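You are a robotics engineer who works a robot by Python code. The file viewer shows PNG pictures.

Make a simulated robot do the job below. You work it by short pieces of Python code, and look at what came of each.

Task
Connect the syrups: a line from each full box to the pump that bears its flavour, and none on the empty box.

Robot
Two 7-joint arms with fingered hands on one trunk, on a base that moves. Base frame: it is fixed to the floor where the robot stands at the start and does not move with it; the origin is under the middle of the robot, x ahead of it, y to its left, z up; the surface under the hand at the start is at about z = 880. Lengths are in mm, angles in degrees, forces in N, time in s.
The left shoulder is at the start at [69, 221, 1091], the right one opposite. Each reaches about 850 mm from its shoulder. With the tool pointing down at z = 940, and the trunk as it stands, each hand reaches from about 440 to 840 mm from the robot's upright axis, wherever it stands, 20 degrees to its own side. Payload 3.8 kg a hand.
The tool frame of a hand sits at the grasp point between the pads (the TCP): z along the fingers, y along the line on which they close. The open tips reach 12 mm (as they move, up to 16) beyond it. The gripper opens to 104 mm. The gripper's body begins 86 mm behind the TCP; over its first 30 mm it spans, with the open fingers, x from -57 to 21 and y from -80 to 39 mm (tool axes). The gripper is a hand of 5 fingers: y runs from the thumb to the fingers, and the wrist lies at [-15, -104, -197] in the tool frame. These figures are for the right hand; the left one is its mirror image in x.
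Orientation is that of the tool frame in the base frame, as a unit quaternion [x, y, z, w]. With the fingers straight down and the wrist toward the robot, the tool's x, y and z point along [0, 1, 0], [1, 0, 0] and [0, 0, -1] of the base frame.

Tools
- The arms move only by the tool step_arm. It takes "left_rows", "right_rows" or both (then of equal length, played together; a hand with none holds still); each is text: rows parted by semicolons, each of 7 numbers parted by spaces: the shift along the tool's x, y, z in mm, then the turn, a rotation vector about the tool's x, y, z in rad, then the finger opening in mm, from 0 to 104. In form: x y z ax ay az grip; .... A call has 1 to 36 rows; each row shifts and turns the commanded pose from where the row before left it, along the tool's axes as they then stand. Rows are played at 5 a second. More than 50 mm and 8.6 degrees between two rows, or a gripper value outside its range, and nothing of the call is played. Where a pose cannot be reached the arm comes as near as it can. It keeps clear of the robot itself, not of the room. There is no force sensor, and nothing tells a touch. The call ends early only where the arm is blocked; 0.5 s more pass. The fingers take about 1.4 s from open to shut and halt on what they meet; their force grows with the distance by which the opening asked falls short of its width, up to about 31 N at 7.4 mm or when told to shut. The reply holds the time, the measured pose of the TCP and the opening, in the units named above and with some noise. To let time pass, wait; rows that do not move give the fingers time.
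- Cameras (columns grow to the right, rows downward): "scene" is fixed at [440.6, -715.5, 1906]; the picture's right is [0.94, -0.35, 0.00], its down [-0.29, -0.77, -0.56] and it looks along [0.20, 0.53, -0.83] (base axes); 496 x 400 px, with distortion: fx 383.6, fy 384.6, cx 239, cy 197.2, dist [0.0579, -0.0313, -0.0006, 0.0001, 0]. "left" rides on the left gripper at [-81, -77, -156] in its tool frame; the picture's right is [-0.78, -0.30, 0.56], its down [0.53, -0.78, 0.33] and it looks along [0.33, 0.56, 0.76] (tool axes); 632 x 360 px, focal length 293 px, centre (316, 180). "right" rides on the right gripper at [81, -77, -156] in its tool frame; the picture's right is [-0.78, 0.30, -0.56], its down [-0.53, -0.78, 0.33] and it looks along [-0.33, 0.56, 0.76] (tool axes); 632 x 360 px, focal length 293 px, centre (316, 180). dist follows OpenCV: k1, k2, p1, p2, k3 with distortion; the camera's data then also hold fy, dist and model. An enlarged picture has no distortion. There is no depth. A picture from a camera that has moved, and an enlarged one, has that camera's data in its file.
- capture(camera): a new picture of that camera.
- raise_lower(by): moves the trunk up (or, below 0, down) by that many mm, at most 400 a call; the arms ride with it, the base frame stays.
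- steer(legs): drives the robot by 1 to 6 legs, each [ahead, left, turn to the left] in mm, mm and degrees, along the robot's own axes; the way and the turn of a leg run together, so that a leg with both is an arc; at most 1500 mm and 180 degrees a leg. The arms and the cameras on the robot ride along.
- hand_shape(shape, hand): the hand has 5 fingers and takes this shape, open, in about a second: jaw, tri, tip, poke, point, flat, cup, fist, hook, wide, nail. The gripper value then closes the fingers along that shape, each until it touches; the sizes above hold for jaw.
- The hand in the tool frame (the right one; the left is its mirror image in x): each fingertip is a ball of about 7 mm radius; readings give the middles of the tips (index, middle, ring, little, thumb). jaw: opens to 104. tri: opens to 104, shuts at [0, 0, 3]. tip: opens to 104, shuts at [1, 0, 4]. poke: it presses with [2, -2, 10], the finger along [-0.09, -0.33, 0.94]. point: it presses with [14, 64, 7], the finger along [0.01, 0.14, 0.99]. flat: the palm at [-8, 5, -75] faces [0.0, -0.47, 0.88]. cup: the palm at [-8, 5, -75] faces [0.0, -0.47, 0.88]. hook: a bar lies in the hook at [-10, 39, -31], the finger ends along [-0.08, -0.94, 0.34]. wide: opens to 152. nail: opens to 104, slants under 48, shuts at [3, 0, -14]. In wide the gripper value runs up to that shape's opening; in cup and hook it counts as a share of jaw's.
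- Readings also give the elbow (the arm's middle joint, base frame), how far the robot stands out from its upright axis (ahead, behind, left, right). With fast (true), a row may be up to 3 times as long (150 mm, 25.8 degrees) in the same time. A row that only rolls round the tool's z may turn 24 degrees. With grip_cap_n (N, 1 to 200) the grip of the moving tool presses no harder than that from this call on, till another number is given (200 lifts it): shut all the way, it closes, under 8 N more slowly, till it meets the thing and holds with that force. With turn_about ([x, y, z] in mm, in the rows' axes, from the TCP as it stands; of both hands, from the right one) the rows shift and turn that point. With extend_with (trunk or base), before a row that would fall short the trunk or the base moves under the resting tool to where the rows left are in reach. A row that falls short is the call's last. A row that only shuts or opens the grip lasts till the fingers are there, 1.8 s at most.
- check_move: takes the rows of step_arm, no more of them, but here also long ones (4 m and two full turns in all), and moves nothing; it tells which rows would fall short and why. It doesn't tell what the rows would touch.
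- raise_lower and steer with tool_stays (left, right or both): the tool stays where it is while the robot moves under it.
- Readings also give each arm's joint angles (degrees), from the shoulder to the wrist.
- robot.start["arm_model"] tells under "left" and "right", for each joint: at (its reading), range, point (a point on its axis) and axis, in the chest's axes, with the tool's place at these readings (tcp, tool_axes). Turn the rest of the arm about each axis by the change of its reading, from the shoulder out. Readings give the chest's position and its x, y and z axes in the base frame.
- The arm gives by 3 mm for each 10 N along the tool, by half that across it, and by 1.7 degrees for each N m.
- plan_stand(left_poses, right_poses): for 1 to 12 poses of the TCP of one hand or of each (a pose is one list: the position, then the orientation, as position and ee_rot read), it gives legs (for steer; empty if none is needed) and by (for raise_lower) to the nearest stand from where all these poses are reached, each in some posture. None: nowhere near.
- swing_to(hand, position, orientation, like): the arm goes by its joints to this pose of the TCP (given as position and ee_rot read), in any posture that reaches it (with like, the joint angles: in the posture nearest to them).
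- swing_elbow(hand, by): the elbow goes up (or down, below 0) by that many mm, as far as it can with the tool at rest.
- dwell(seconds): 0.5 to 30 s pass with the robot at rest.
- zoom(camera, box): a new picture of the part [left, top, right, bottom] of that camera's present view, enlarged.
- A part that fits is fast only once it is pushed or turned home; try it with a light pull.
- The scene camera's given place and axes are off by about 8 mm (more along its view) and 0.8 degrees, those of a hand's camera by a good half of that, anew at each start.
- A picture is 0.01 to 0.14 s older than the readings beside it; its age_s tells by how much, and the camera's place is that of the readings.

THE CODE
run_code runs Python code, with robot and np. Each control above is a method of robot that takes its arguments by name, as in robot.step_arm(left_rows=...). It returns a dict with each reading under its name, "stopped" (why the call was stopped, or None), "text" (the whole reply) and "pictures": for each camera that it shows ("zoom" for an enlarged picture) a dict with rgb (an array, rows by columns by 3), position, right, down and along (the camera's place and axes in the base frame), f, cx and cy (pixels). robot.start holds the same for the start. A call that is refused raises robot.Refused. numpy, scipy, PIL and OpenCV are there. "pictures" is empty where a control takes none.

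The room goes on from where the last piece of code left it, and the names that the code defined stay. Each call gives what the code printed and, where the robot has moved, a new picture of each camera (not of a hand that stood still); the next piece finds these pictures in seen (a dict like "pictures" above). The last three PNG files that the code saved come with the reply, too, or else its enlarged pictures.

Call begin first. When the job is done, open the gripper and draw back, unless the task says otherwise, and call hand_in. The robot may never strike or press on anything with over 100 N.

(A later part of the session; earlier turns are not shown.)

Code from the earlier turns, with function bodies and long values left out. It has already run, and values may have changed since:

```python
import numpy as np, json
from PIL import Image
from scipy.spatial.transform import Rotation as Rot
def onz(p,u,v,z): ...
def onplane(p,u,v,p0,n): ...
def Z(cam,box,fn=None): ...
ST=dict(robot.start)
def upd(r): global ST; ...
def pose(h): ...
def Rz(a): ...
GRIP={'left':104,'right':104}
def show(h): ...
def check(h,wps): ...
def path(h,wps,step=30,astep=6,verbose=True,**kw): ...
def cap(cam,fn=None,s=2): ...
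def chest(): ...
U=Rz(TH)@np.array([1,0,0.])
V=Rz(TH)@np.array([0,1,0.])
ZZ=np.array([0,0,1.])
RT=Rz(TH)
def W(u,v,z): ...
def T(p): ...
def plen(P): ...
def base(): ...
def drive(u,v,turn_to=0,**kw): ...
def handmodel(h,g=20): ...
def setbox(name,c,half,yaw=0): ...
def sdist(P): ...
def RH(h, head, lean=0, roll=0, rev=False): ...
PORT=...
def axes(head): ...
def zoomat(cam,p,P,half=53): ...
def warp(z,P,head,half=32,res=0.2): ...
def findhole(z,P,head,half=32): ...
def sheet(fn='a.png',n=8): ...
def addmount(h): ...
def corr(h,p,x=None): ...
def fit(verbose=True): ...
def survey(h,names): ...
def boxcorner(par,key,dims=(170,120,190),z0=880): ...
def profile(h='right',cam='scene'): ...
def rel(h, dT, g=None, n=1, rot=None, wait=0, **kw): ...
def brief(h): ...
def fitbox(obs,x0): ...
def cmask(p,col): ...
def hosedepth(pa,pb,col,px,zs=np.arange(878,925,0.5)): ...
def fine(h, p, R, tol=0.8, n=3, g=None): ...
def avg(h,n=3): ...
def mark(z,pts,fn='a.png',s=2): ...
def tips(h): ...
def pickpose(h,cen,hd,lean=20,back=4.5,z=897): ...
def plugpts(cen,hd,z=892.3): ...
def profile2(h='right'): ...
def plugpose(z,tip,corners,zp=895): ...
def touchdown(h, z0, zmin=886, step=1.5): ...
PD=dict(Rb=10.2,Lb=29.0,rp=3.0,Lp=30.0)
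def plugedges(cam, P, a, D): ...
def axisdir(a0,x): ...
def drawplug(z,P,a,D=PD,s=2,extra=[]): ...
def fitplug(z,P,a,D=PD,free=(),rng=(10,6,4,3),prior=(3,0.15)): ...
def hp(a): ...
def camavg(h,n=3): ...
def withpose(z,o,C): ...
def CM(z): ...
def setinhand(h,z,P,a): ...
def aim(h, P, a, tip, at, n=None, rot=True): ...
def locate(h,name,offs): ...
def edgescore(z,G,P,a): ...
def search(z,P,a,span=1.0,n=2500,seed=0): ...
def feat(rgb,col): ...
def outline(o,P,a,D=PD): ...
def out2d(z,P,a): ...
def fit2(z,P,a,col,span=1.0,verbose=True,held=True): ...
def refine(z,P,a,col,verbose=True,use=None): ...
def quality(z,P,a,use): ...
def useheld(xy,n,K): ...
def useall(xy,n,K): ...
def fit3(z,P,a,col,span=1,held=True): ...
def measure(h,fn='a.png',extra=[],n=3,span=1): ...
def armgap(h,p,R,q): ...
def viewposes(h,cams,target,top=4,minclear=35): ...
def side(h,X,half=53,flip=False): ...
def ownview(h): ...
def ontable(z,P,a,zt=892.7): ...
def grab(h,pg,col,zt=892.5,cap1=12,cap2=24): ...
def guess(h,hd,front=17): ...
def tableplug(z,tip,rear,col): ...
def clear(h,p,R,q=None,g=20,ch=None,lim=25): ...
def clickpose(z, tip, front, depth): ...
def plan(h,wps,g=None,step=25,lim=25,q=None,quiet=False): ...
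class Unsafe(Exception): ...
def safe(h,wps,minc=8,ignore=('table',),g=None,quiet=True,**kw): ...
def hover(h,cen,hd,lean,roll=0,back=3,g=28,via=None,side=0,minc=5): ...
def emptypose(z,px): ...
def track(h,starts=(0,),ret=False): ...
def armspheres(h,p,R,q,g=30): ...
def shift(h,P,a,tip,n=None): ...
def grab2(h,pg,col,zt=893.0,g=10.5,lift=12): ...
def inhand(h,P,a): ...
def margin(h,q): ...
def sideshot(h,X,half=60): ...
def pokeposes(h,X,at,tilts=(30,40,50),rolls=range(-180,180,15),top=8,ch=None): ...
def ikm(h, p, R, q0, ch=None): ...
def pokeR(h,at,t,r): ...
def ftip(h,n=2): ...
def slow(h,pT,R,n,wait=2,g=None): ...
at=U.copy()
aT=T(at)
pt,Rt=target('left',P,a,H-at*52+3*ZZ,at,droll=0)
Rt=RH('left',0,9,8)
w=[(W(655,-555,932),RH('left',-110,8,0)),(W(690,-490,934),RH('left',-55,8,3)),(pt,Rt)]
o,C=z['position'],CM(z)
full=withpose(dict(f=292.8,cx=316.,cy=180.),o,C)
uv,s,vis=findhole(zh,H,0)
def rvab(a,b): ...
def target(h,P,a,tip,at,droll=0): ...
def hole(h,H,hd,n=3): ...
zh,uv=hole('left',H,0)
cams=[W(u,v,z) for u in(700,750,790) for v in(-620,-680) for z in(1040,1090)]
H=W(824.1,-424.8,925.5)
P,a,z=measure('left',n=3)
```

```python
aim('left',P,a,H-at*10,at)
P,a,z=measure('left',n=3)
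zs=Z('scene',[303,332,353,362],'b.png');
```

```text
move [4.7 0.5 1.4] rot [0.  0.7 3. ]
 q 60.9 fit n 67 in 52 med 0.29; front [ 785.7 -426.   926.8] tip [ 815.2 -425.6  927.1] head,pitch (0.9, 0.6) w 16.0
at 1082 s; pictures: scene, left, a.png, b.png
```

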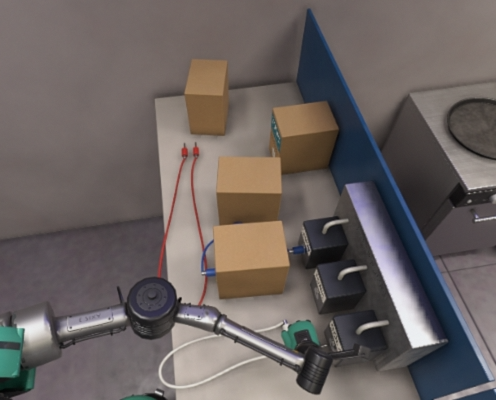

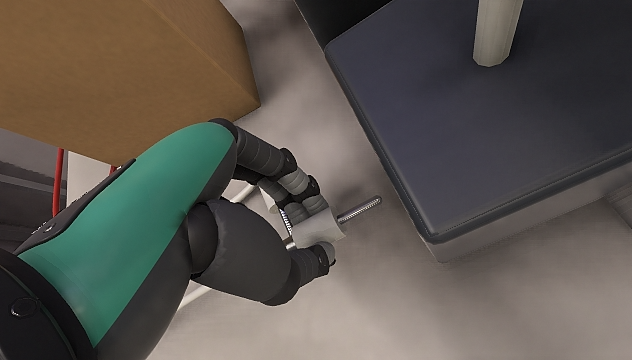

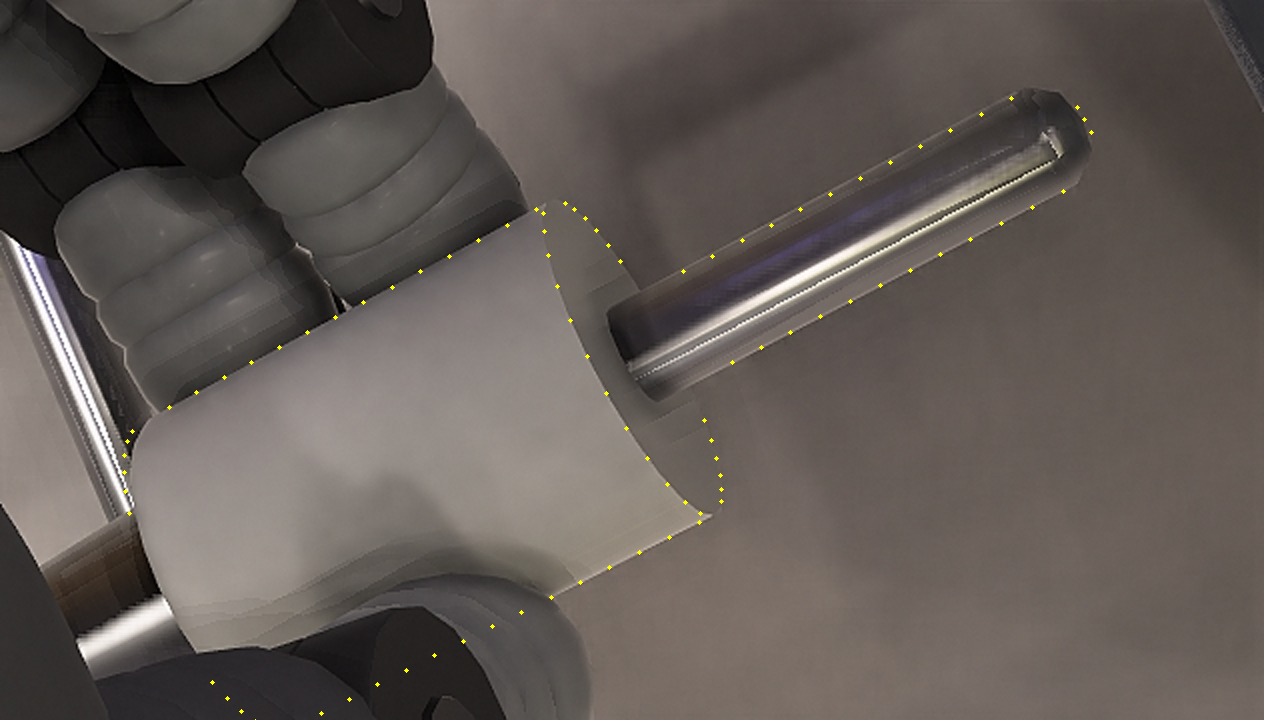

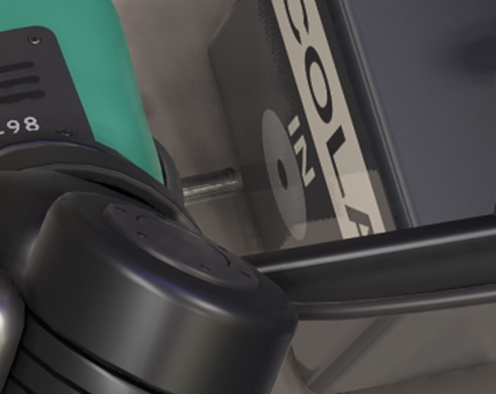

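```python
rel('left',[0,0,-0.8],wait=1);pp0,_=avg('left',2);cmd=0;ims=[]
for d in (8,5,5,5):
    rel('left',aT*d,n=max(1,int(d/2.5)),wait=2);cmd+=d;ims.append(Z('scene',[310,336,346,358])['rgb']);pm,_=avg('left',1);dd=pm-pp0
    print(cmd,'tcp',round(dd@at,1),round(dd@np.cross(ZZ,at),1),round(dd[2],1),ST['left_width'],ST['left_fingertips'][0],ST['left_fingertips'][4])
    if cmd-dd@at>3 or ST['left_fingertips'][4][0]>2.5: break
Image.fromarray(np.hstack(ims)).save('a.png')
```

```text
8 tcp 5.8 -0.8 0.6 16.3 [-8.9, 16.2, 3.5] [0.0, -13.7, 2.0]
13 tcp 12.3 -0.9 1.0 16.3 [-9.1, 14.6, 4.0] [0.0, -13.7, 2.0]
18 tcp 16.1 -1.8 0.5 16.3 [-9.1, 14.6, 4.0] [0.0, -13.7, 2.0]
23 tcp 20.3 -0.6 0.9 16.2 [-6.6, 15.1, 4.1] [0.0, -13.7, 2.0]
at 1090 s; pictures: scene, left, a.png
```

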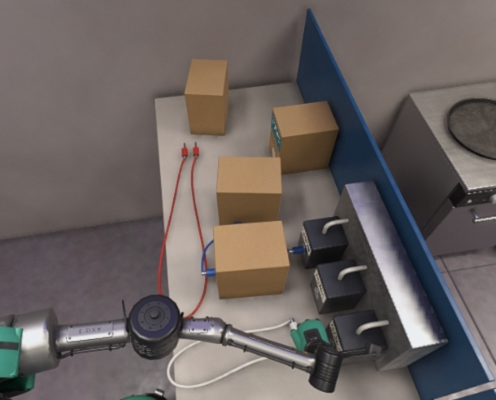

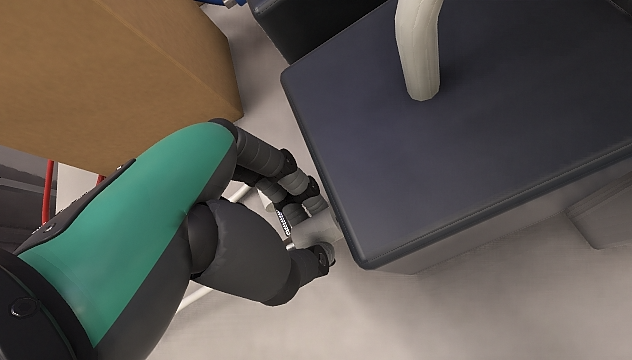

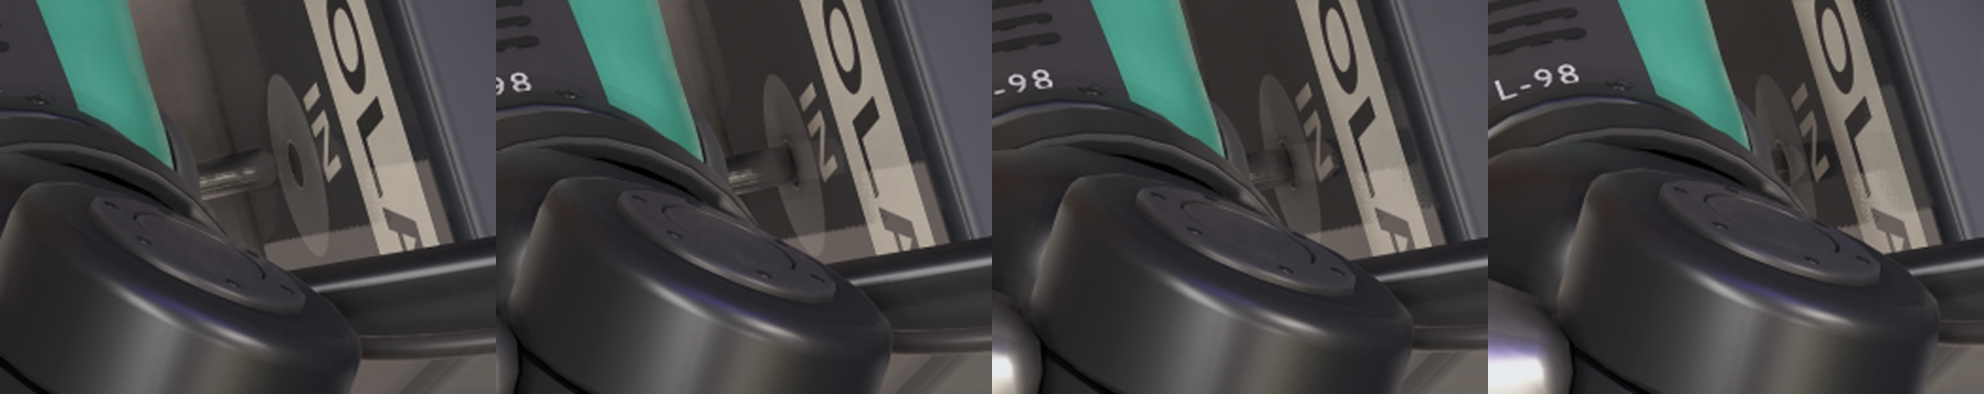

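```python
rel('left',[0,0.6,-0.5],g=7.5,wait=2)
for d in (5,4,4,3):
    rel('left',aT*d,n=max(1,int(d/2.5)),wait=2);cmd+=d;pm,Rm=avg('left',1);dd=pm-pp0
    cl=clear('left',pm,Rm,g=13,lim=15)
    print(cmd,'tcp',round(dd@at,1),round(dd@np.cross(ZZ,at),1),round(dd[2],1),ST['left_width'],ST['left_fingertips'][0],ST['left_fingertips'][4],cl)
    if cmd-dd@at>6.5 or ST['left_fingertips'][4][0]>3.5: break
Z('left',[250,170,400,280],'a.png');
```

```text
28 tcp 27.1 -0.5 2.1 14.8 [-6.6, 15.1, 4.1] [1.9, -13.9, 1.7] {'pcola': (11, ('hand', [-9.0, 12.0, 4.0]))}
32 tcp 28.9 0.5 1.8 13.8 [-8.6, 15.1, 3.7] [1.9, -13.9, 1.7] {'pcola': (9, ('hand', [-9.0, 12.0, 4.0]))}
36 tcp 31.3 -0.7 2.0 14.2 [-8.6, 15.1, 3.7] [1.9, -13.9, 1.7] {'pcola': (7, ('hand', [-9.0, 12.0, 4.0]))}
39 tcp 31.3 -0.7 2.0 14.2 [-8.6, 15.1, 3.7] [1.9, -13.9, 1.7] {'pcola': (7, ('hand', [-9.0, 12.0, 4.0]))}
at 1096 s; pictures: scene, left, a.png
```

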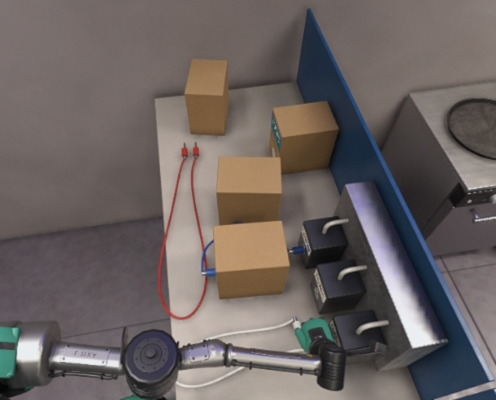

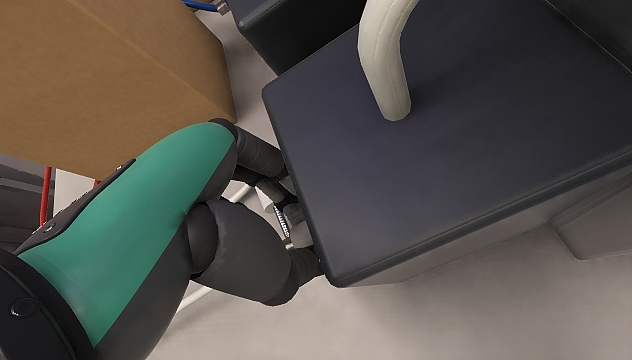

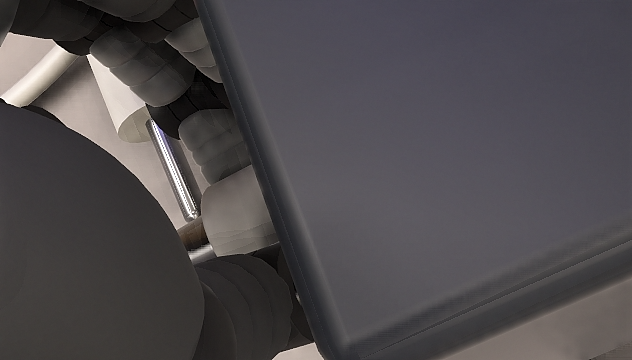

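```python
show('left');print(check('left',[(pose('left')[0]+at*10,None)])[:400]);print(T(chest()[0]),base())
```

```text
left p [ 705.  -568.6  927.3] x [-0.98, 0.15, -0.14] y [0.17, 0.98, -0.14] z [0.11, -0.16, -0.98] w 14.2 elb [349.4, -523.6, 1173.3] q [86.5, -6.5, -82.7, 8.4, 50.8, -85.7, 111.8] t 1095.8
left hand would fall short: row 1 (row 1: the arm is stretched; short by 10.0 mm and 0.0 degrees; the last pose is in reach with the trunk moved by -50.0 mm; with extend_with the robot looks for a place from which the rows are in reach)
left fingertips at the last pose, as now bent (base frame): [[728.0, -557.0, 921.0], [711.0, -554.0, 920.0], [684.0, -559.0, 988.0], [672.0, -559.0, 991.0], [714.0
[ 111.7 -610.2 1212.2] (array([ 121. , -613.2]), 0.3000000000000007)
at 1096 s; pictures: scene
```

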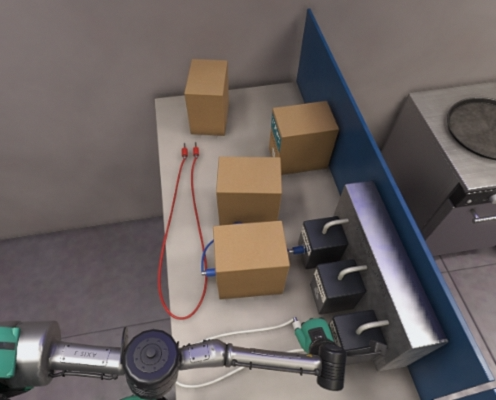

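```python
rel('left',aT*-2.5,n=1,wait=2)
rel('left',[0,0,0],g=22,wait=2);rel('left',[0,0,0],g=30,wait=2)
rel('left',[-5,0,40],n=5);rel('left',[-30,0,60],n=4,wait=1)
r=upd(robot.raise_lower(by=-50,tool_stays='left'));print(r['stopped'],T(pose('right')[0]))
upd(robot.hand_shape(shape='tip',hand='left'));rel('left',[0,0,0],g=27,wait=1)
def pushpose(h,H,hd,gap,lean=28,roll=10,back=15):
    at=RT@Rz(hd)@np.array([1.,0,0]);Rg=RH(h,hd,lean,roll);return H-at*(gap+back)-Rg@np.array([0,-1.2,3.0]),Rg
pg,Rg=pushpose('left',H,0,9)
w=[(pg+[0,0,70]-at*15,Rg,27),(pg+[0,0,25]-at*3,Rg,27)]
plan('left',w+[(pg,Rg),(pg+at*9,Rg)],g=27);print(check('left',w+[(pg,Rg),(pg+at*20,Rg)])[:100])
path('left',w,step=15,astep=5,verbose=False)
o,C=camavg('left',3);full=withpose(dict(f=292.8,cx=316.,cy=180.),o,C)
z=withpose(zoomat('left',full,H-at*22,60),o,C)
P,a=fit3(z,H-at*9,at,'white',span=0,held=True);print(T(P),hp(a),(H-P)@at)
Image.fromarray(drawplug(z,P,a,extra=[(H,(255,0,0))])).save('a.png')
```

```text
None [ 539.4 -960.5 1219.8]
 wp [ 783.7 -423.2  997.9] q [  93.   28.  -79.   78.   47. -102.  143.] e 0.0 elb [ 439. -273. 1140.]
 wp [ 795.7 -423.2  952.9] q [ 90.  27. -81.  74.  45. -97. 144.] e 0.0 elb [ 441. -282. 1122.]
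 wp [ 798.7 -423.2  927.9] q [ 88.  26. -82.  72.  44. -94. 145.] e 0.0 elb [ 441. -285. 1112.]
 wp [ 807.7 -423.2  927.9] q [ 88.  24. -82.  69.  43. -93. 144.] e 0.0 elb [ 444. -292. 1113.]
 near: {'pcola': (-1, ('hand', [-9.0, 20.0, 4.0]), [808.0, -423.0, 928.0])} armgap 342
every row is in reach
left fingertips at the last pose, as now bent (base frame): [[729.0, -551.0, 9
 q 48.2 fit n 54 in 44 med 0.31;[ 815.5 -426.2  930.1] (0.3, 1.3) 8.64025254863301
at 1110 s; pictures: scene, right, left, a.png
```

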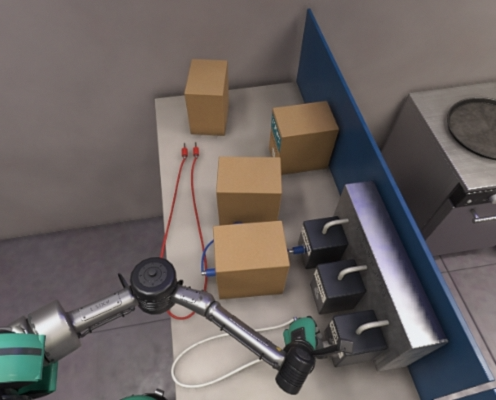

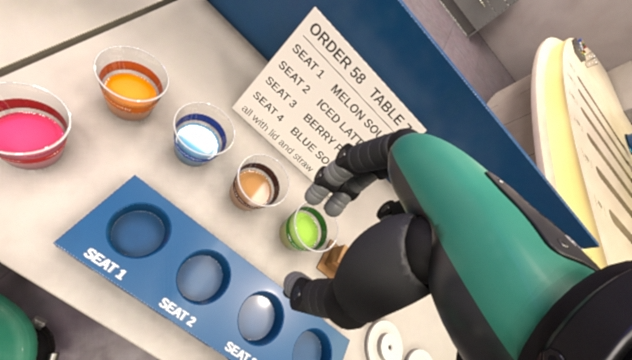

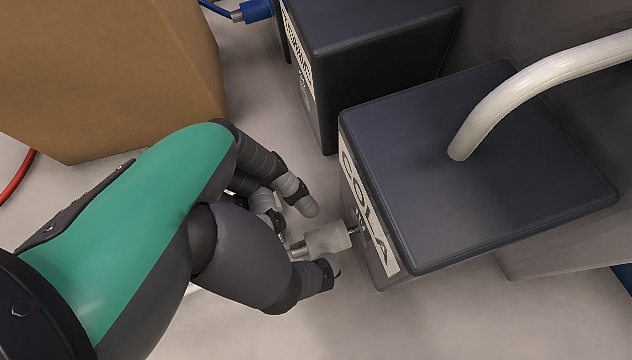

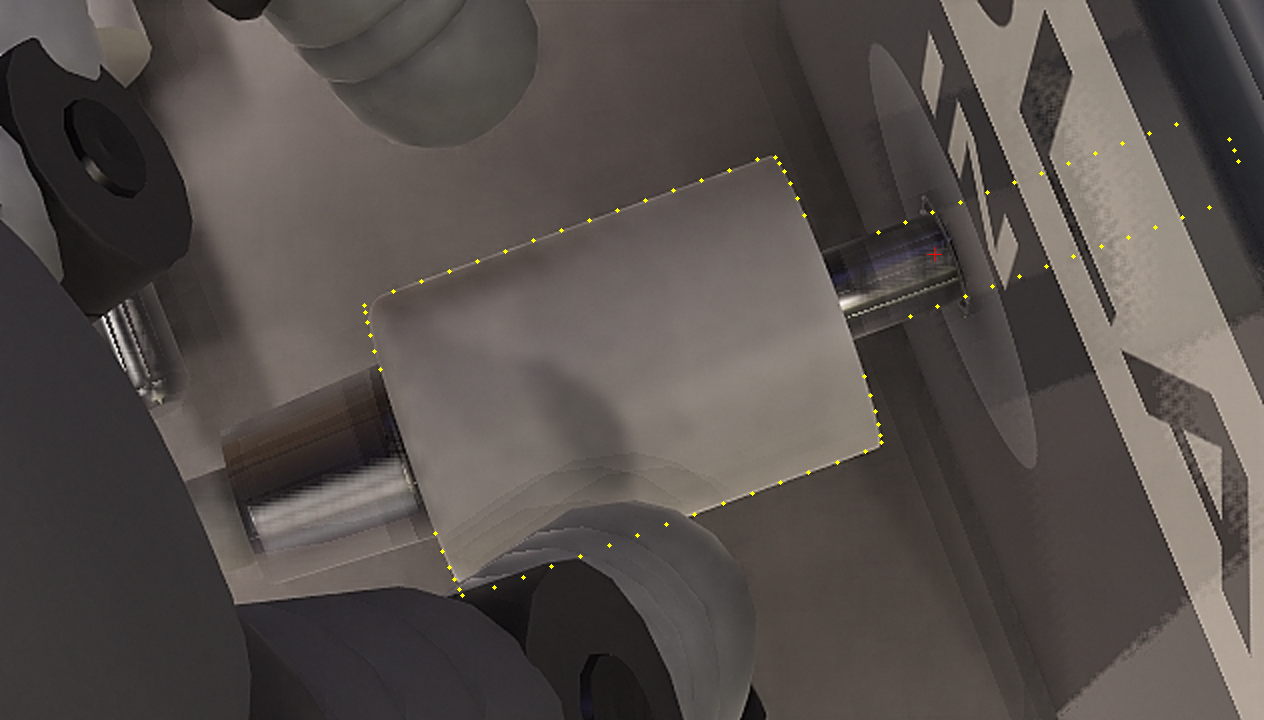

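```python
def pushhome(h,z,P,a,H,hd,Rg,steps,back=16,zc=925.4):
    global pp0,cmd
    at=RT@Rz(hd)@np.array([1.,0,0]);o=z['position'];Pc=P-a*back;Pc=o+(Pc-o)*(zc-o[2])/(Pc[2]-o[2]);print('centre',T(Pc))
    pg=Pc-Rg@np.array([0,-0.8,3.0])
    pm,Rm=avg(h,2);d=T(pg-pm);rel(h,[d[0],d[1],0],n=2);rel(h,[0,0,d[2]],n=5,wait=2)
    pm,Rm=fine(h,pg,Rg,n=2);print(T(pm),T(pg))
    upd(robot.step_arm(**{h+'_rows':'0 0 0 0 0 0 0; 0 0 0 0 0 0 0'},grip_cap_n=12));GRIP[h]=0
    upd(robot.step_arm(**{h+'_rows':'0 0 0 0 0 0 0; 0 0 0 0 0 0 0'},grip_cap_n=28));print(ST[h+'_width'],ST[h+'_fingertips'][0],ST[h+'_fingertips'][4])
    pp0,_=avg(h,1);cmd=0;return pushon(h,H,hd,steps)
def pushon(h,H,hd,steps):
    global cmd
    at=RT@Rz(hd)@np.array([1.,0,0]);ims=[]
    for d in steps:
        rel(h,T(at)*d,n=2,wait=2);cmd+=d;pm,_=avg(h,1);dd=pm-pp0
        ims.append(Z(h,[285,200,385,257] if h=='left' else [247,200,347,257])['rgb'])
        print(cmd,'tcp',round(dd@at,1),round(dd@np.cross(ZZ,at),1),round(dd[2],1),ST[h+'_width'],ST[h+'_fingertips'][0],ST[h+'_fingertips'][4])
        if cmd-dd@at>9.5: break
    while len(ims)%2: ims.append(ims[-1]*0)
    Image.fromarray(np.vstack([np.hstack(ims[i:i+2]) for i in range(0,len(ims),2)])).save('a.png')
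pushhome('left',z,P,a,H,0,Rg,(5,4,3,3))
```

```text
centre [ 799.6 -425.3  925.4]
[ 797.4 -423.1  929.6] [ 798.2 -424.1  927.9]
14.8 [-0.9, 12.8, 4.2] [0.2, -16.5, 2.4]
5 tcp 0.0 -1.2 0.6 14.9 [-0.9, 12.8, 4.2] [0.1, -15.0, 2.1]
9 tcp 5.5 -0.4 1.4 14.8 [-0.9, 12.8, 4.2] [1.0, -15.5, 1.7]
12 tcp 8.1 -0.6 0.2 14.4 [0.3, 14.7, 4.4] [-0.3, -15.0, 1.7]
15 tcp 10.4 -0.2 0.8 14.3 [0.3, 14.7, 4.4] [-0.3, -15.0, 1.7]
at 1126 s; pictures: scene, left, a.png
```

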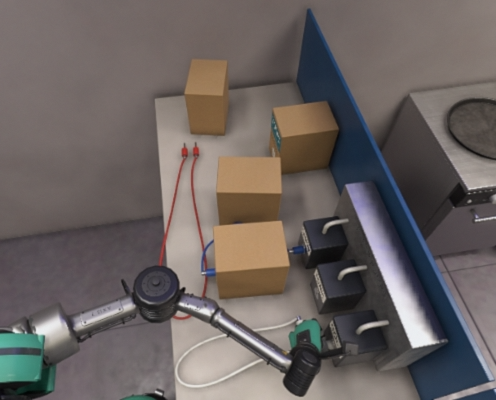

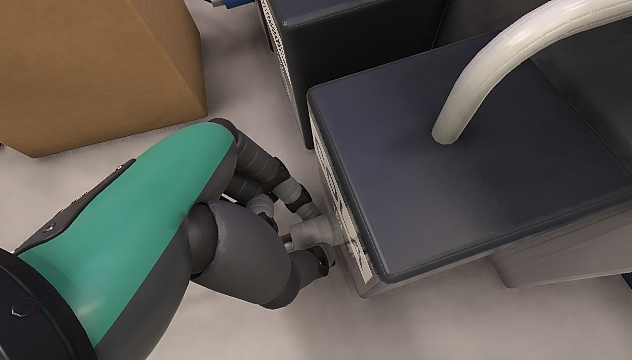

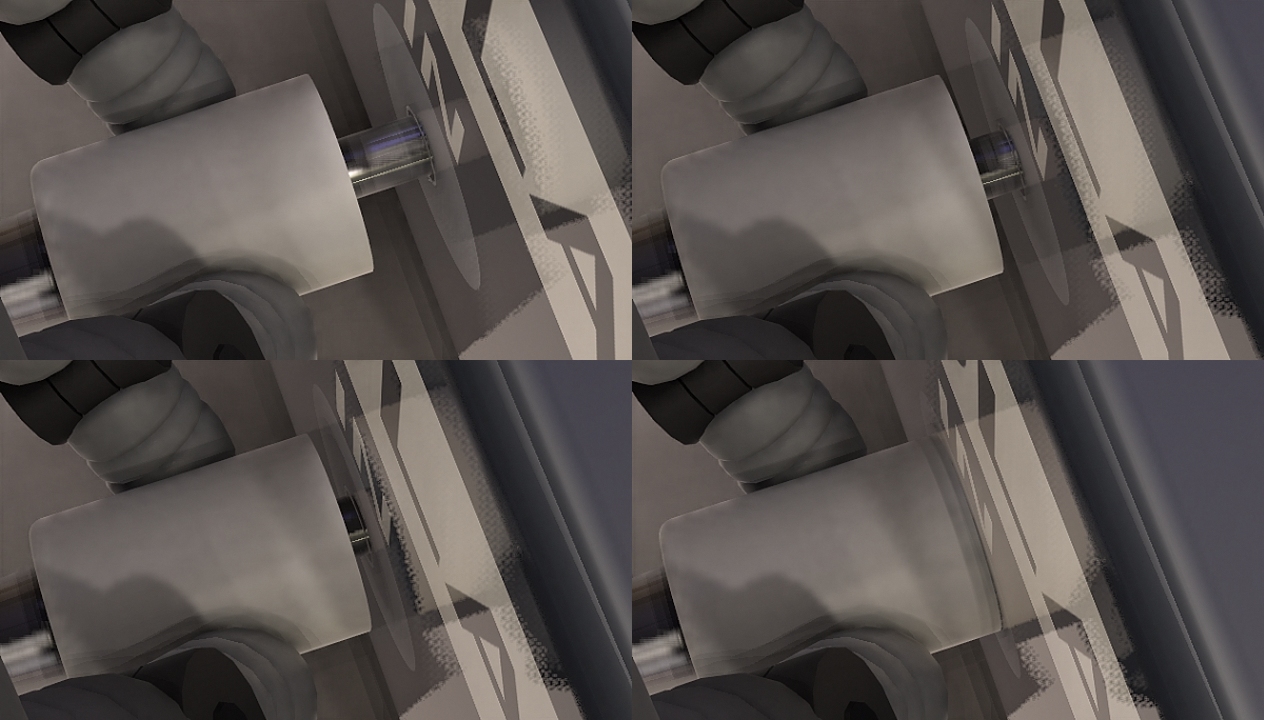

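```python
pushon('left',H,0,(2.5,))
def letgo(h,hd,lag):
    at=RT@Rz(hd)@np.array([1.,0,0]);aT=T(at)
    rel(h,-aT*lag,n=3,wait=2)
    upd(robot.step_arm(**{h+'_rows':'0 0 0 0 0 0 20; 0 0 0 0 0 0 20'},grip_cap_n=200));GRIP[h]=20
    rel(h,[0,0,0],g=29,wait=2)
    rel(h,-aT*3+[0,0,30],n=5);rel(h,-aT*8+[0,0,30],n=3,wait=2)
letgo('left',0,cmd-(avg('left',1)[0]-pp0)@at-0.5)
Image.fromarray(side('left',H-at*12,40)['rgb']).save('b.png')
```

```text
17.5 tcp 11.0 -1.5 0.2 14.4 [0.3, 14.7, 4.4] [-0.3, -15.0, 1.7]
at 1134 s; pictures: scene, left, a.png, b.png
```

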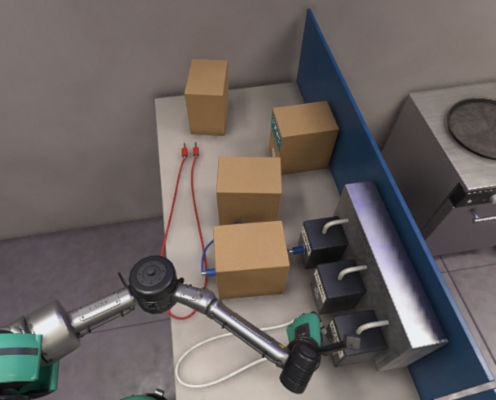

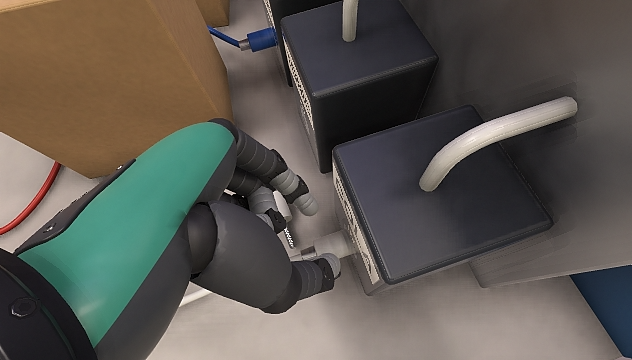

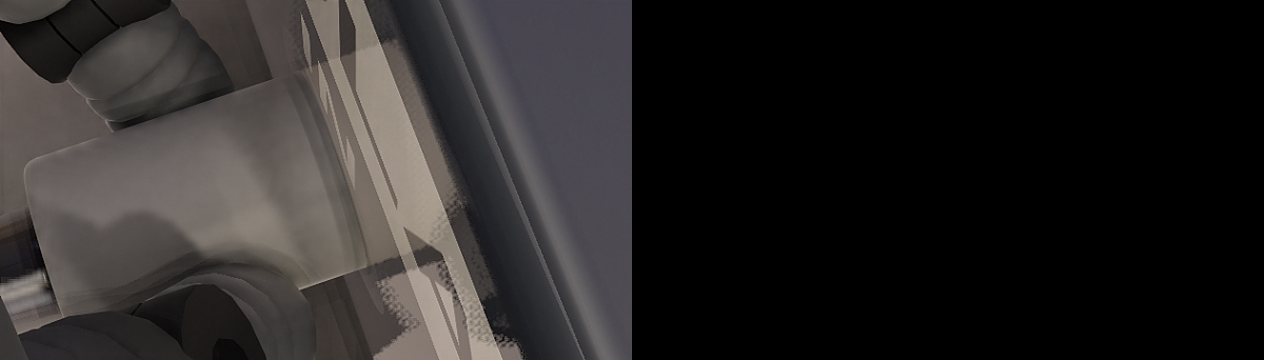

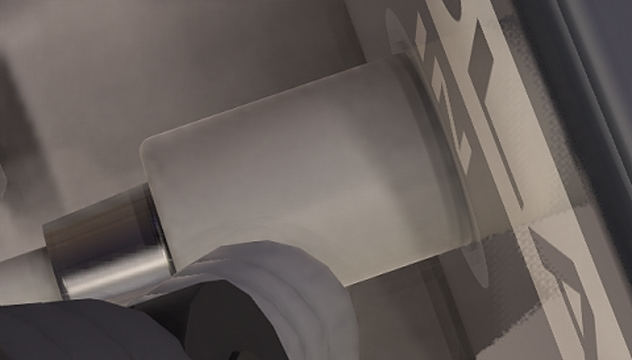

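```python
safe('left',[(W(740,-420,1120),RH('left',-20,20,10),27),(W(600,-330,1200),RH('left',-90,0,0),27)],g=27)
print(ST['stands out'])
r=upd(robot.raise_lower(by=40))
drive(70,-30)
print(T(pose('left')[0]),T(pose('right')[0]))
safe('left',[(W(545,255,1060),RH('left',-90,-10,0),27)],g=27,quiet=False)
o,C=camavg('left',2);pl=withpose(cap('left','a.png'),o,C)
```

```text
near: {'pcola': (20, ('hand', [-9.0, 20.0, 4.0]), [786.0, -424.0, 1015.0])} armgap 342
[530.0, 346.0, 550.0, 567.0]
base (array([ 67.2, -31. ]), 0.40000000000000036) None [530.0, 340.0, 531.0, 557.0]
[ 550.8  253.2 1240. ] [ 489.6 -380.  1260.3]
 wp [ 545.  255. 1060.] q [ 63.  68. -44. 124.  56. -90.  41.] e 0.0 elb [ 221.  456. 1149.]
 near: {} armgap 342
at 1147 s; pictures: scene, right, left, a.png
```

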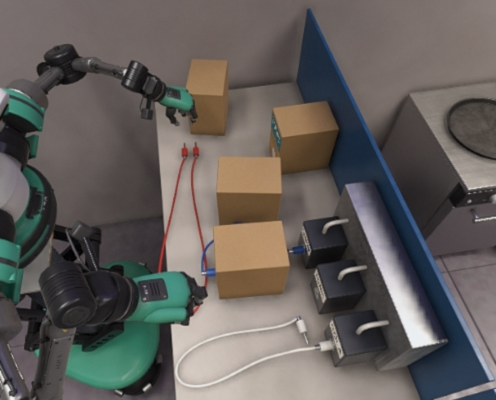

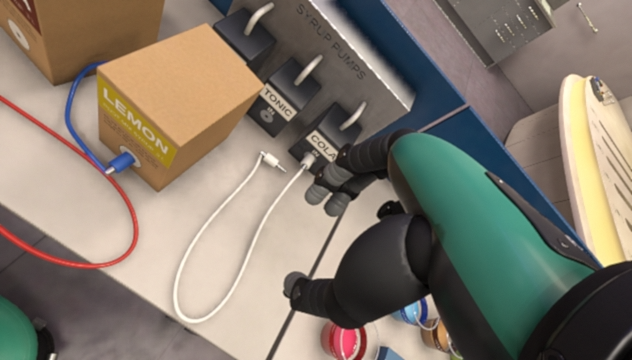

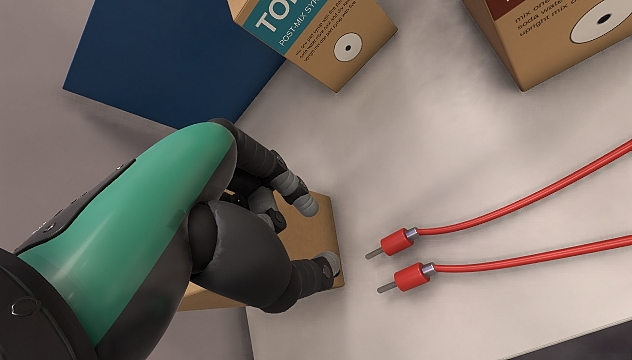

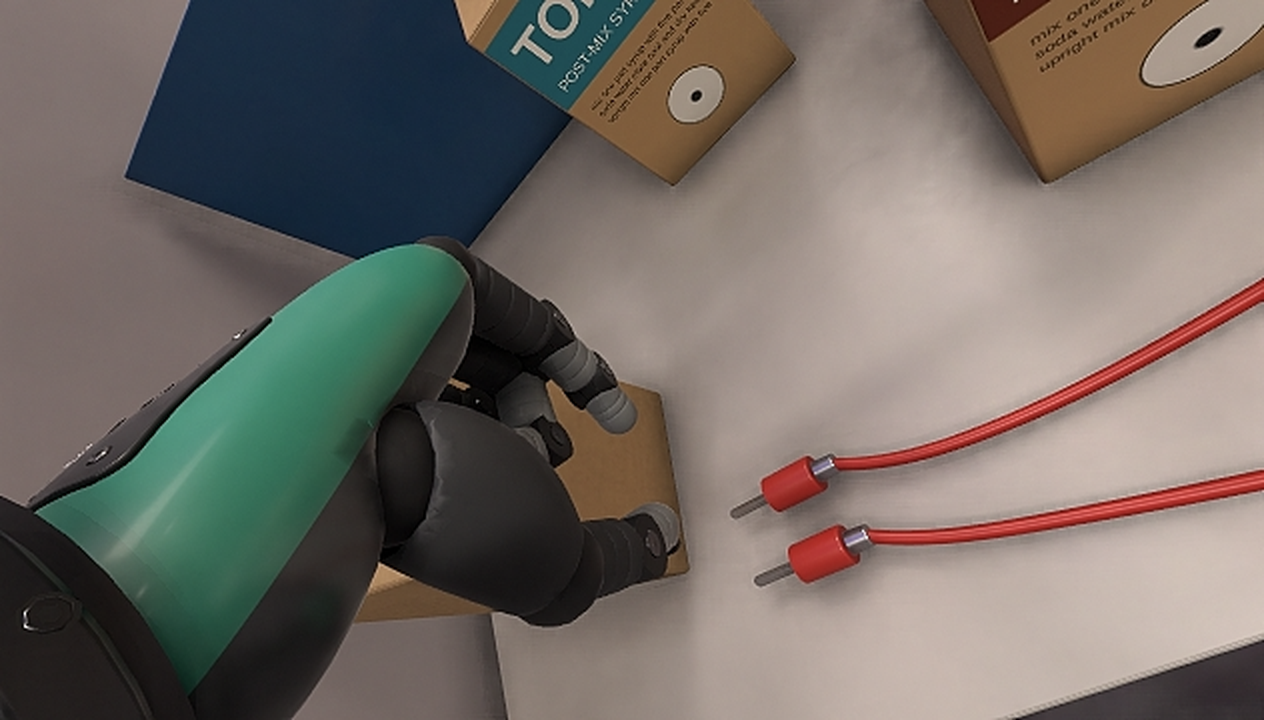

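```python
ti=T(onz(pl,366,257,893));fi=T(onz(pl,416.5,232,893));to=T(onz(pl,378,291,893));fo=T(onz(pl,435,267,893));print(ti,fi,to,fo,'empty corner',T(onz(pl,344,286,883)))
print('cola corner',T(onz(pl,523,91,883)),'tonic hole',T(onz(pl,348,48,925.5)),'cola hole',T(onz(pl,604,19,925.5)))
a0=np.degrees(np.arctan2(*(ti-fi)[[1,0]]));Rs=RH('left',-90,-20,0)
rel('left',[0,0,0],g=3,wait=2);off=np.array(ST['left_fingertips'][0]);print(off,ST['left_fingertips'][4])
def arcp(F,ang,r=61,z=892.5): return W(F[0]+r*np.cos(np.radians(ang)),F[1]+r*np.sin(np.radians(ang)),z)-Rs@off
s0=arcp(fi,a0+12);print(T(s0))
w=[(s0+[0,0,80],Rs,3),(s0+[0,0,22],Rs,3)]
plan('left',w+[(s0,Rs)]+[(arcp(fi,x),Rs) for x in(70,40,10)],g=3,lim=30)
safe('left',w,g=3);fine('left',s0+[0,0,22],Rs)
z=side('left',W(*ti)-15*V,70);tp=tips('left');mark(z,[(tp[i]-22*ZZ,(255,255,0)) for i in(0,4)]);
```

```text
[571.1 322.5 893. ] [564.9 253.8 893. ] [531.5 325.6 893. ] [525.8 254.9 893. ] empty corner [558.2 374.  883. ]
cola corner [630.1  95.3 883. ] tonic hole [822.4 198.3 925.5] cola hole [616.   35.9 925.5]
[-0.8  8.   3.9] [-0.3, -9.9, 3.1]
[549.6 313.7 896.4]
 wp [549.6 313.7 976.4] q [ 56.  75. -54. 123.  42. -79.  40.] e 0.0 elb [ 190.  468. 1151.]
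 wp [549.6 313.7 918.4] q [ 51.  73. -58. 120.  35. -73.  44.] e 0.0 elb [ 189.  465. 1137.]
 wp [549.6 313.7 896.4] q [ 49.  73. -59. 119.  32. -71.  46.] e 0.0 elb [ 189.  463. 1131.]
 wp [577.7 310.5 896.4] q [ 51.  67. -59. 113.  32. -71.  43.] e 0.0 elb [ 210.  452. 1118.]
 wp [603.6 292.4 896.4] q [ 54.  61. -60. 108.  31. -73.  41.] e 0.0 elb [ 235.  435. 1103.]
 wp [617.  263.8 896.4] q [ 56.  55. -61. 105.  29. -76.  41.] e 0.0 elb [ 256.  417. 1092.]
 near: {'empty': (18, ('hand', [42.0, 14.0, -40.0]), [578.0, 310.0, 896.0]), 'table': (4, ('hand', [-9.0, 8.0, 4.0]), [550.0, 314.0, 896.0])} armgap 342
 near: {'empty': (22, ('hand', [42.0, 14.0, -40.0]), [550.0, 314.0, 976.0])} armgap 342
err [ 5.  -0.6  2.2] 0.6
left p [604.  203.5 920.6] x [0.17, 0.92, 0.35] y [0.98, -0.18, 0.01] z [0.07, 0.34, -0.94] w 4.1 elb [275.7, 416.2, 1135.0] q [49.6, 72.7, -56.4, 119.9, 34.1, -73.5, 43.7] t 1150.4
at 1154 s; pictures: scene, left, a.png
```

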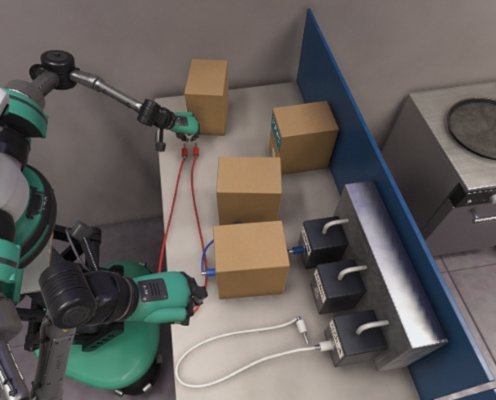

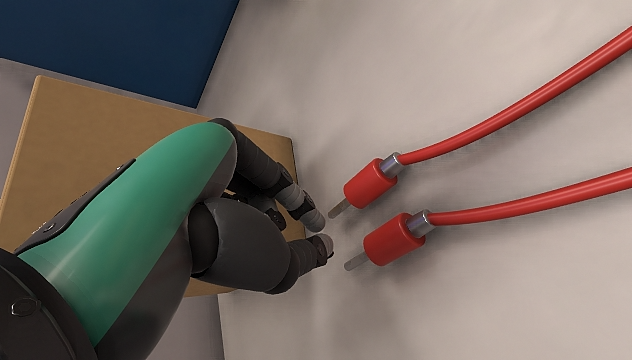

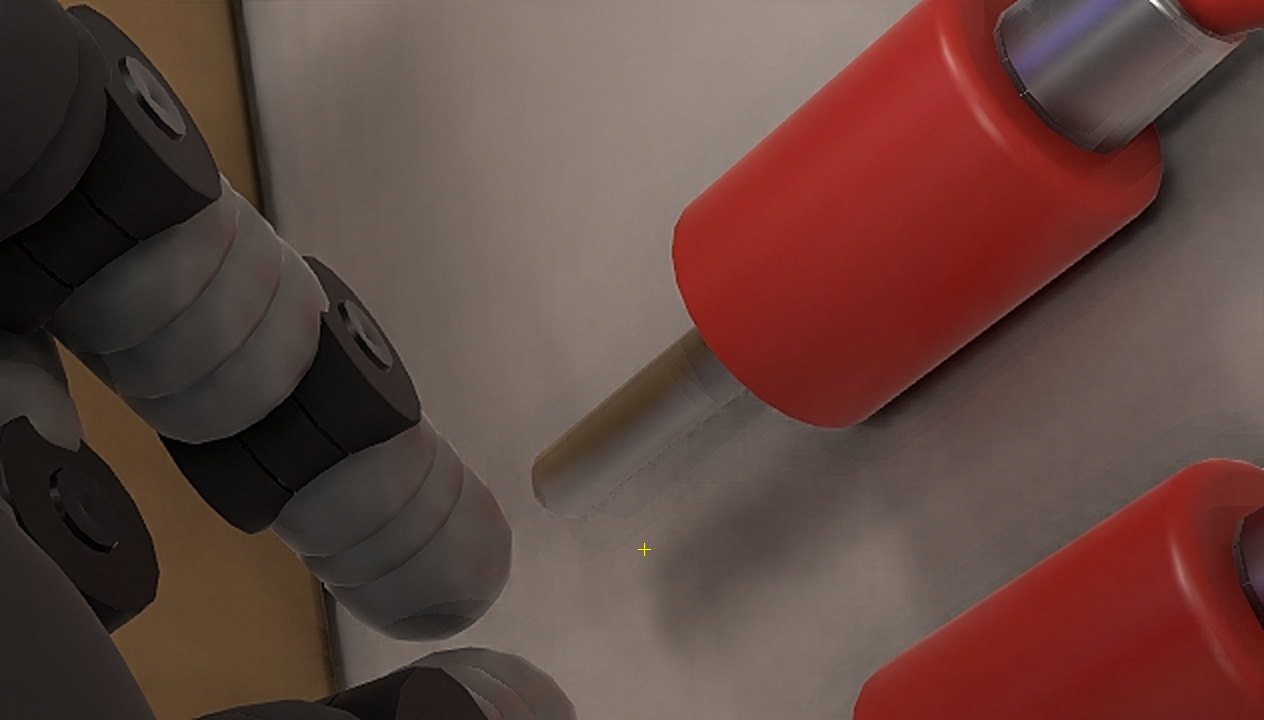

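```python
upd(robot.step_arm(left_rows='0 0 0 0 0 0 0; 0 0 0 0 0 0 0',grip_cap_n=8));GRIP['left']=0;off=np.array(ST['left_fingertips'][0]);print(off,ST['left_fingertips'][4])
s0=arcp(fi,a0+12);pm,_=avg('left',1);d=T(s0-pm);rel('left',[d[0],d[1],0]);rel('left',[0,0,d[2]],n=4,wait=1)
cur=s0
def sweep(F,angs,r=61):
    global cur
    for x in angs:
        n=arcp(F,x,r);rel('left',T(n-cur),n=2);cur=n
sweep(fi,np.arange(a0+2,50,-10))
rel('left',[0,0,0],wait=2);pl=corr('left',cap('left','a.png'))
```

```text
[-1.8  5.4  4.3] [0.2, -5.2, 2.7]
at 1162 s; pictures: scene, left, a.png
```

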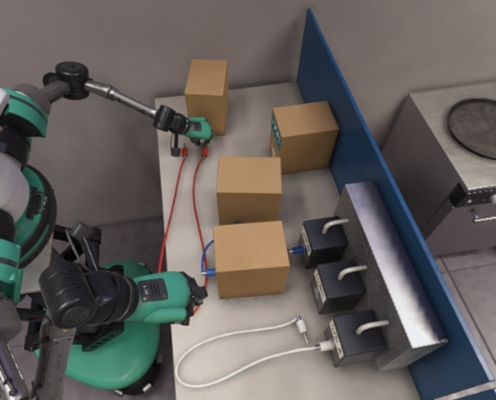

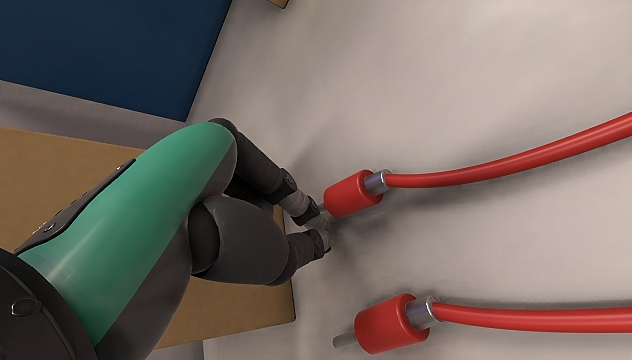

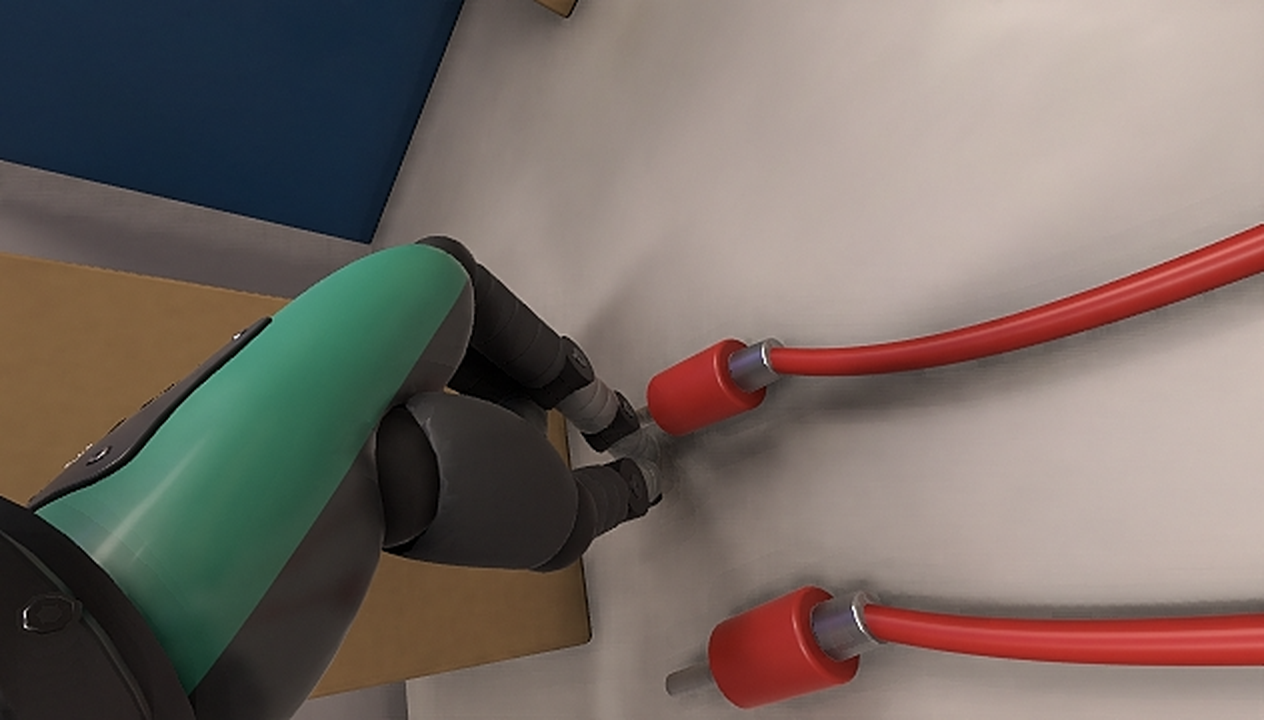

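```python
upd(robot.step_arm(left_rows='0 0 0 0 0 0 0',grip_cap_n=200))
rel('left',[-4,0,0]);rel('left',[0,-30,70],n=5,wait=1)
slow('left',(590,230,1040),RH('left',-90,0,0),5,1)
upd(robot.hand_shape(shape='tri',hand='left'));rel('left',[0,0,0],g=30,wait=1)
slow('left',(605,270,950),RH('left',-92,-3,0),7,2)
o,C=camavg('left',2);pl=withpose(cap('left','a.png'),o,C)
```

```text
at 1172 s; pictures: scene, left, a.png
```

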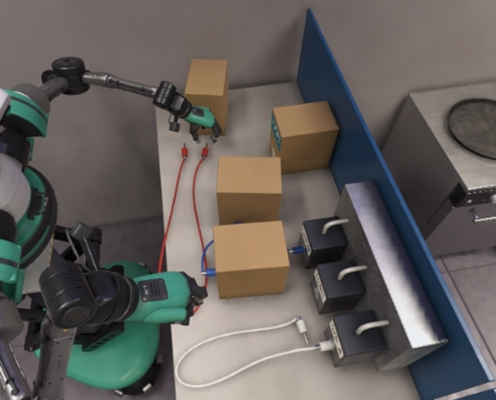

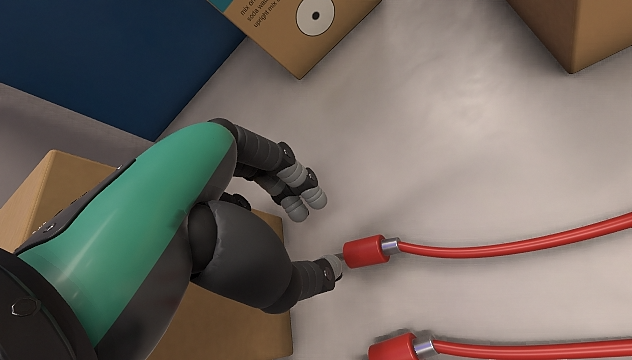

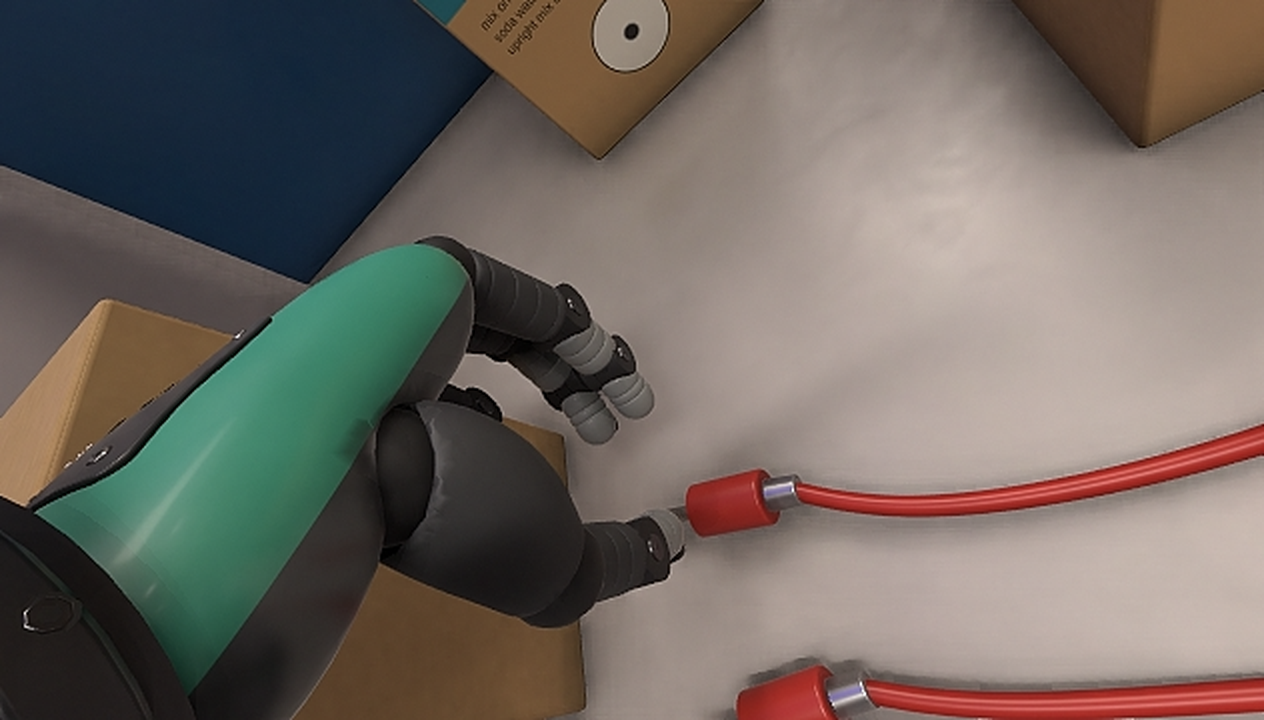

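```python
z=withpose(Z('left',[310,215,430,283]),o,C);Image.fromarray(z['rgb']).save('a.png')
fe=onz(pl,398,245,893);bf=onz(pl,345,255.5,893);a=(bf-fe)/np.linalg.norm(bf-fe);print(T(fe),T(bf),hp(a))
P,a=fit3(z,fe+a*41.1,a,'red',span=0,held=False);Image.fromarray(drawplug(z,P,a)).save('b.png');cen,hd=ontable(z,P,a);print(T(P),hp(a),cen,hd)
Rg=RH('left',hd-180,-2,0);pg=W(cen[0],cen[1],893.5)
F=cen[:2]-26.5*np.array([np.cos(np.radians(hd)),np.sin(np.radians(hd))])
def turnwp(F,hd0,hd1,roll1,z=908,n=4,shift=(0,0)):
    w=[]
    for t in np.linspace(0,1,n+1)[1:]:
        h_=hd0+(hd1-hd0)*t;c=F+np.array(shift)*t+26.5*np.array([np.cos(np.radians(h_)),np.sin(np.radians(h_))]);w.append((W(c[0],c[1],z),RH('left',h_-180,-2,roll1*min(1,1.5*t))))
    return w
w=[(pg+[0,0,30],Rg),(pg,Rg),(pg+[0,0,15],Rg)]+turnwp(F,hd,-10,15,shift=(0,-5))
plan('left',w,g=28,lim=35);print(check('left',w)[:150])
```

```text
[587.  245.8 893. ] [601.2 288.  893. ] (71.3, 0.0)
 q 65.6 fit n 66 in 60 med 0.25;[599.5 284.3 892.7] (72.2, 0.1) [595.1 270.5 892.7] 72.2
 wp [595.1 270.5 923.5] q [ 50.  69. -50. 107.  63. -56.  17.] e 0.0 elb [ 203.  457. 1122.]
 wp [595.1 270.5 893.5] q [ 48.  68. -52. 105.  61. -52.  17.] e 0.0 elb [ 203.  454. 1114.]
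 wp [595.1 270.5 908.5] q [ 49.  69. -51. 106.  62. -54.  17.] e 0.0 elb [ 203.  456. 1118.]
 wp [603.4 264.8 908. ] q [ 54.  62. -51.  94.  78. -62. -15.] e 0.0 elb [ 234.  438. 1107.]
 wp [609.7 256.4 908. ] q [ 60.  54. -53.  84.  84. -74. -39.] e 0.0 elb [ 270.  413. 1102.]
 wp [613.  246.3 908. ] q [ 65.  47. -55.  76.  86. -83. -59.] e 0.0 elb [ 297.  391. 1103.]
 wp [613.1 235.6 908. ] q [ 68.  43. -57.  71.  88. -90. -79.] e 0.0 elb [ 314.  374. 1105.]
 near: {'table': (3, ('hand', [-9.0, 20.0, 4.0]), [595.0, 270.0, 893.0]), 'empty': (19, 'arm', [603.0, 265.0, 908.0])} armgap 342
every row is in reach
left fingertips at the last pose, as now bent (base frame): [[632.0, 98.0, 898.0], [648.0, 92.0, 899.0], [665.0, 99.0, 964.0], [
at 1172 s; pictures: scene, a.png, b.png
```

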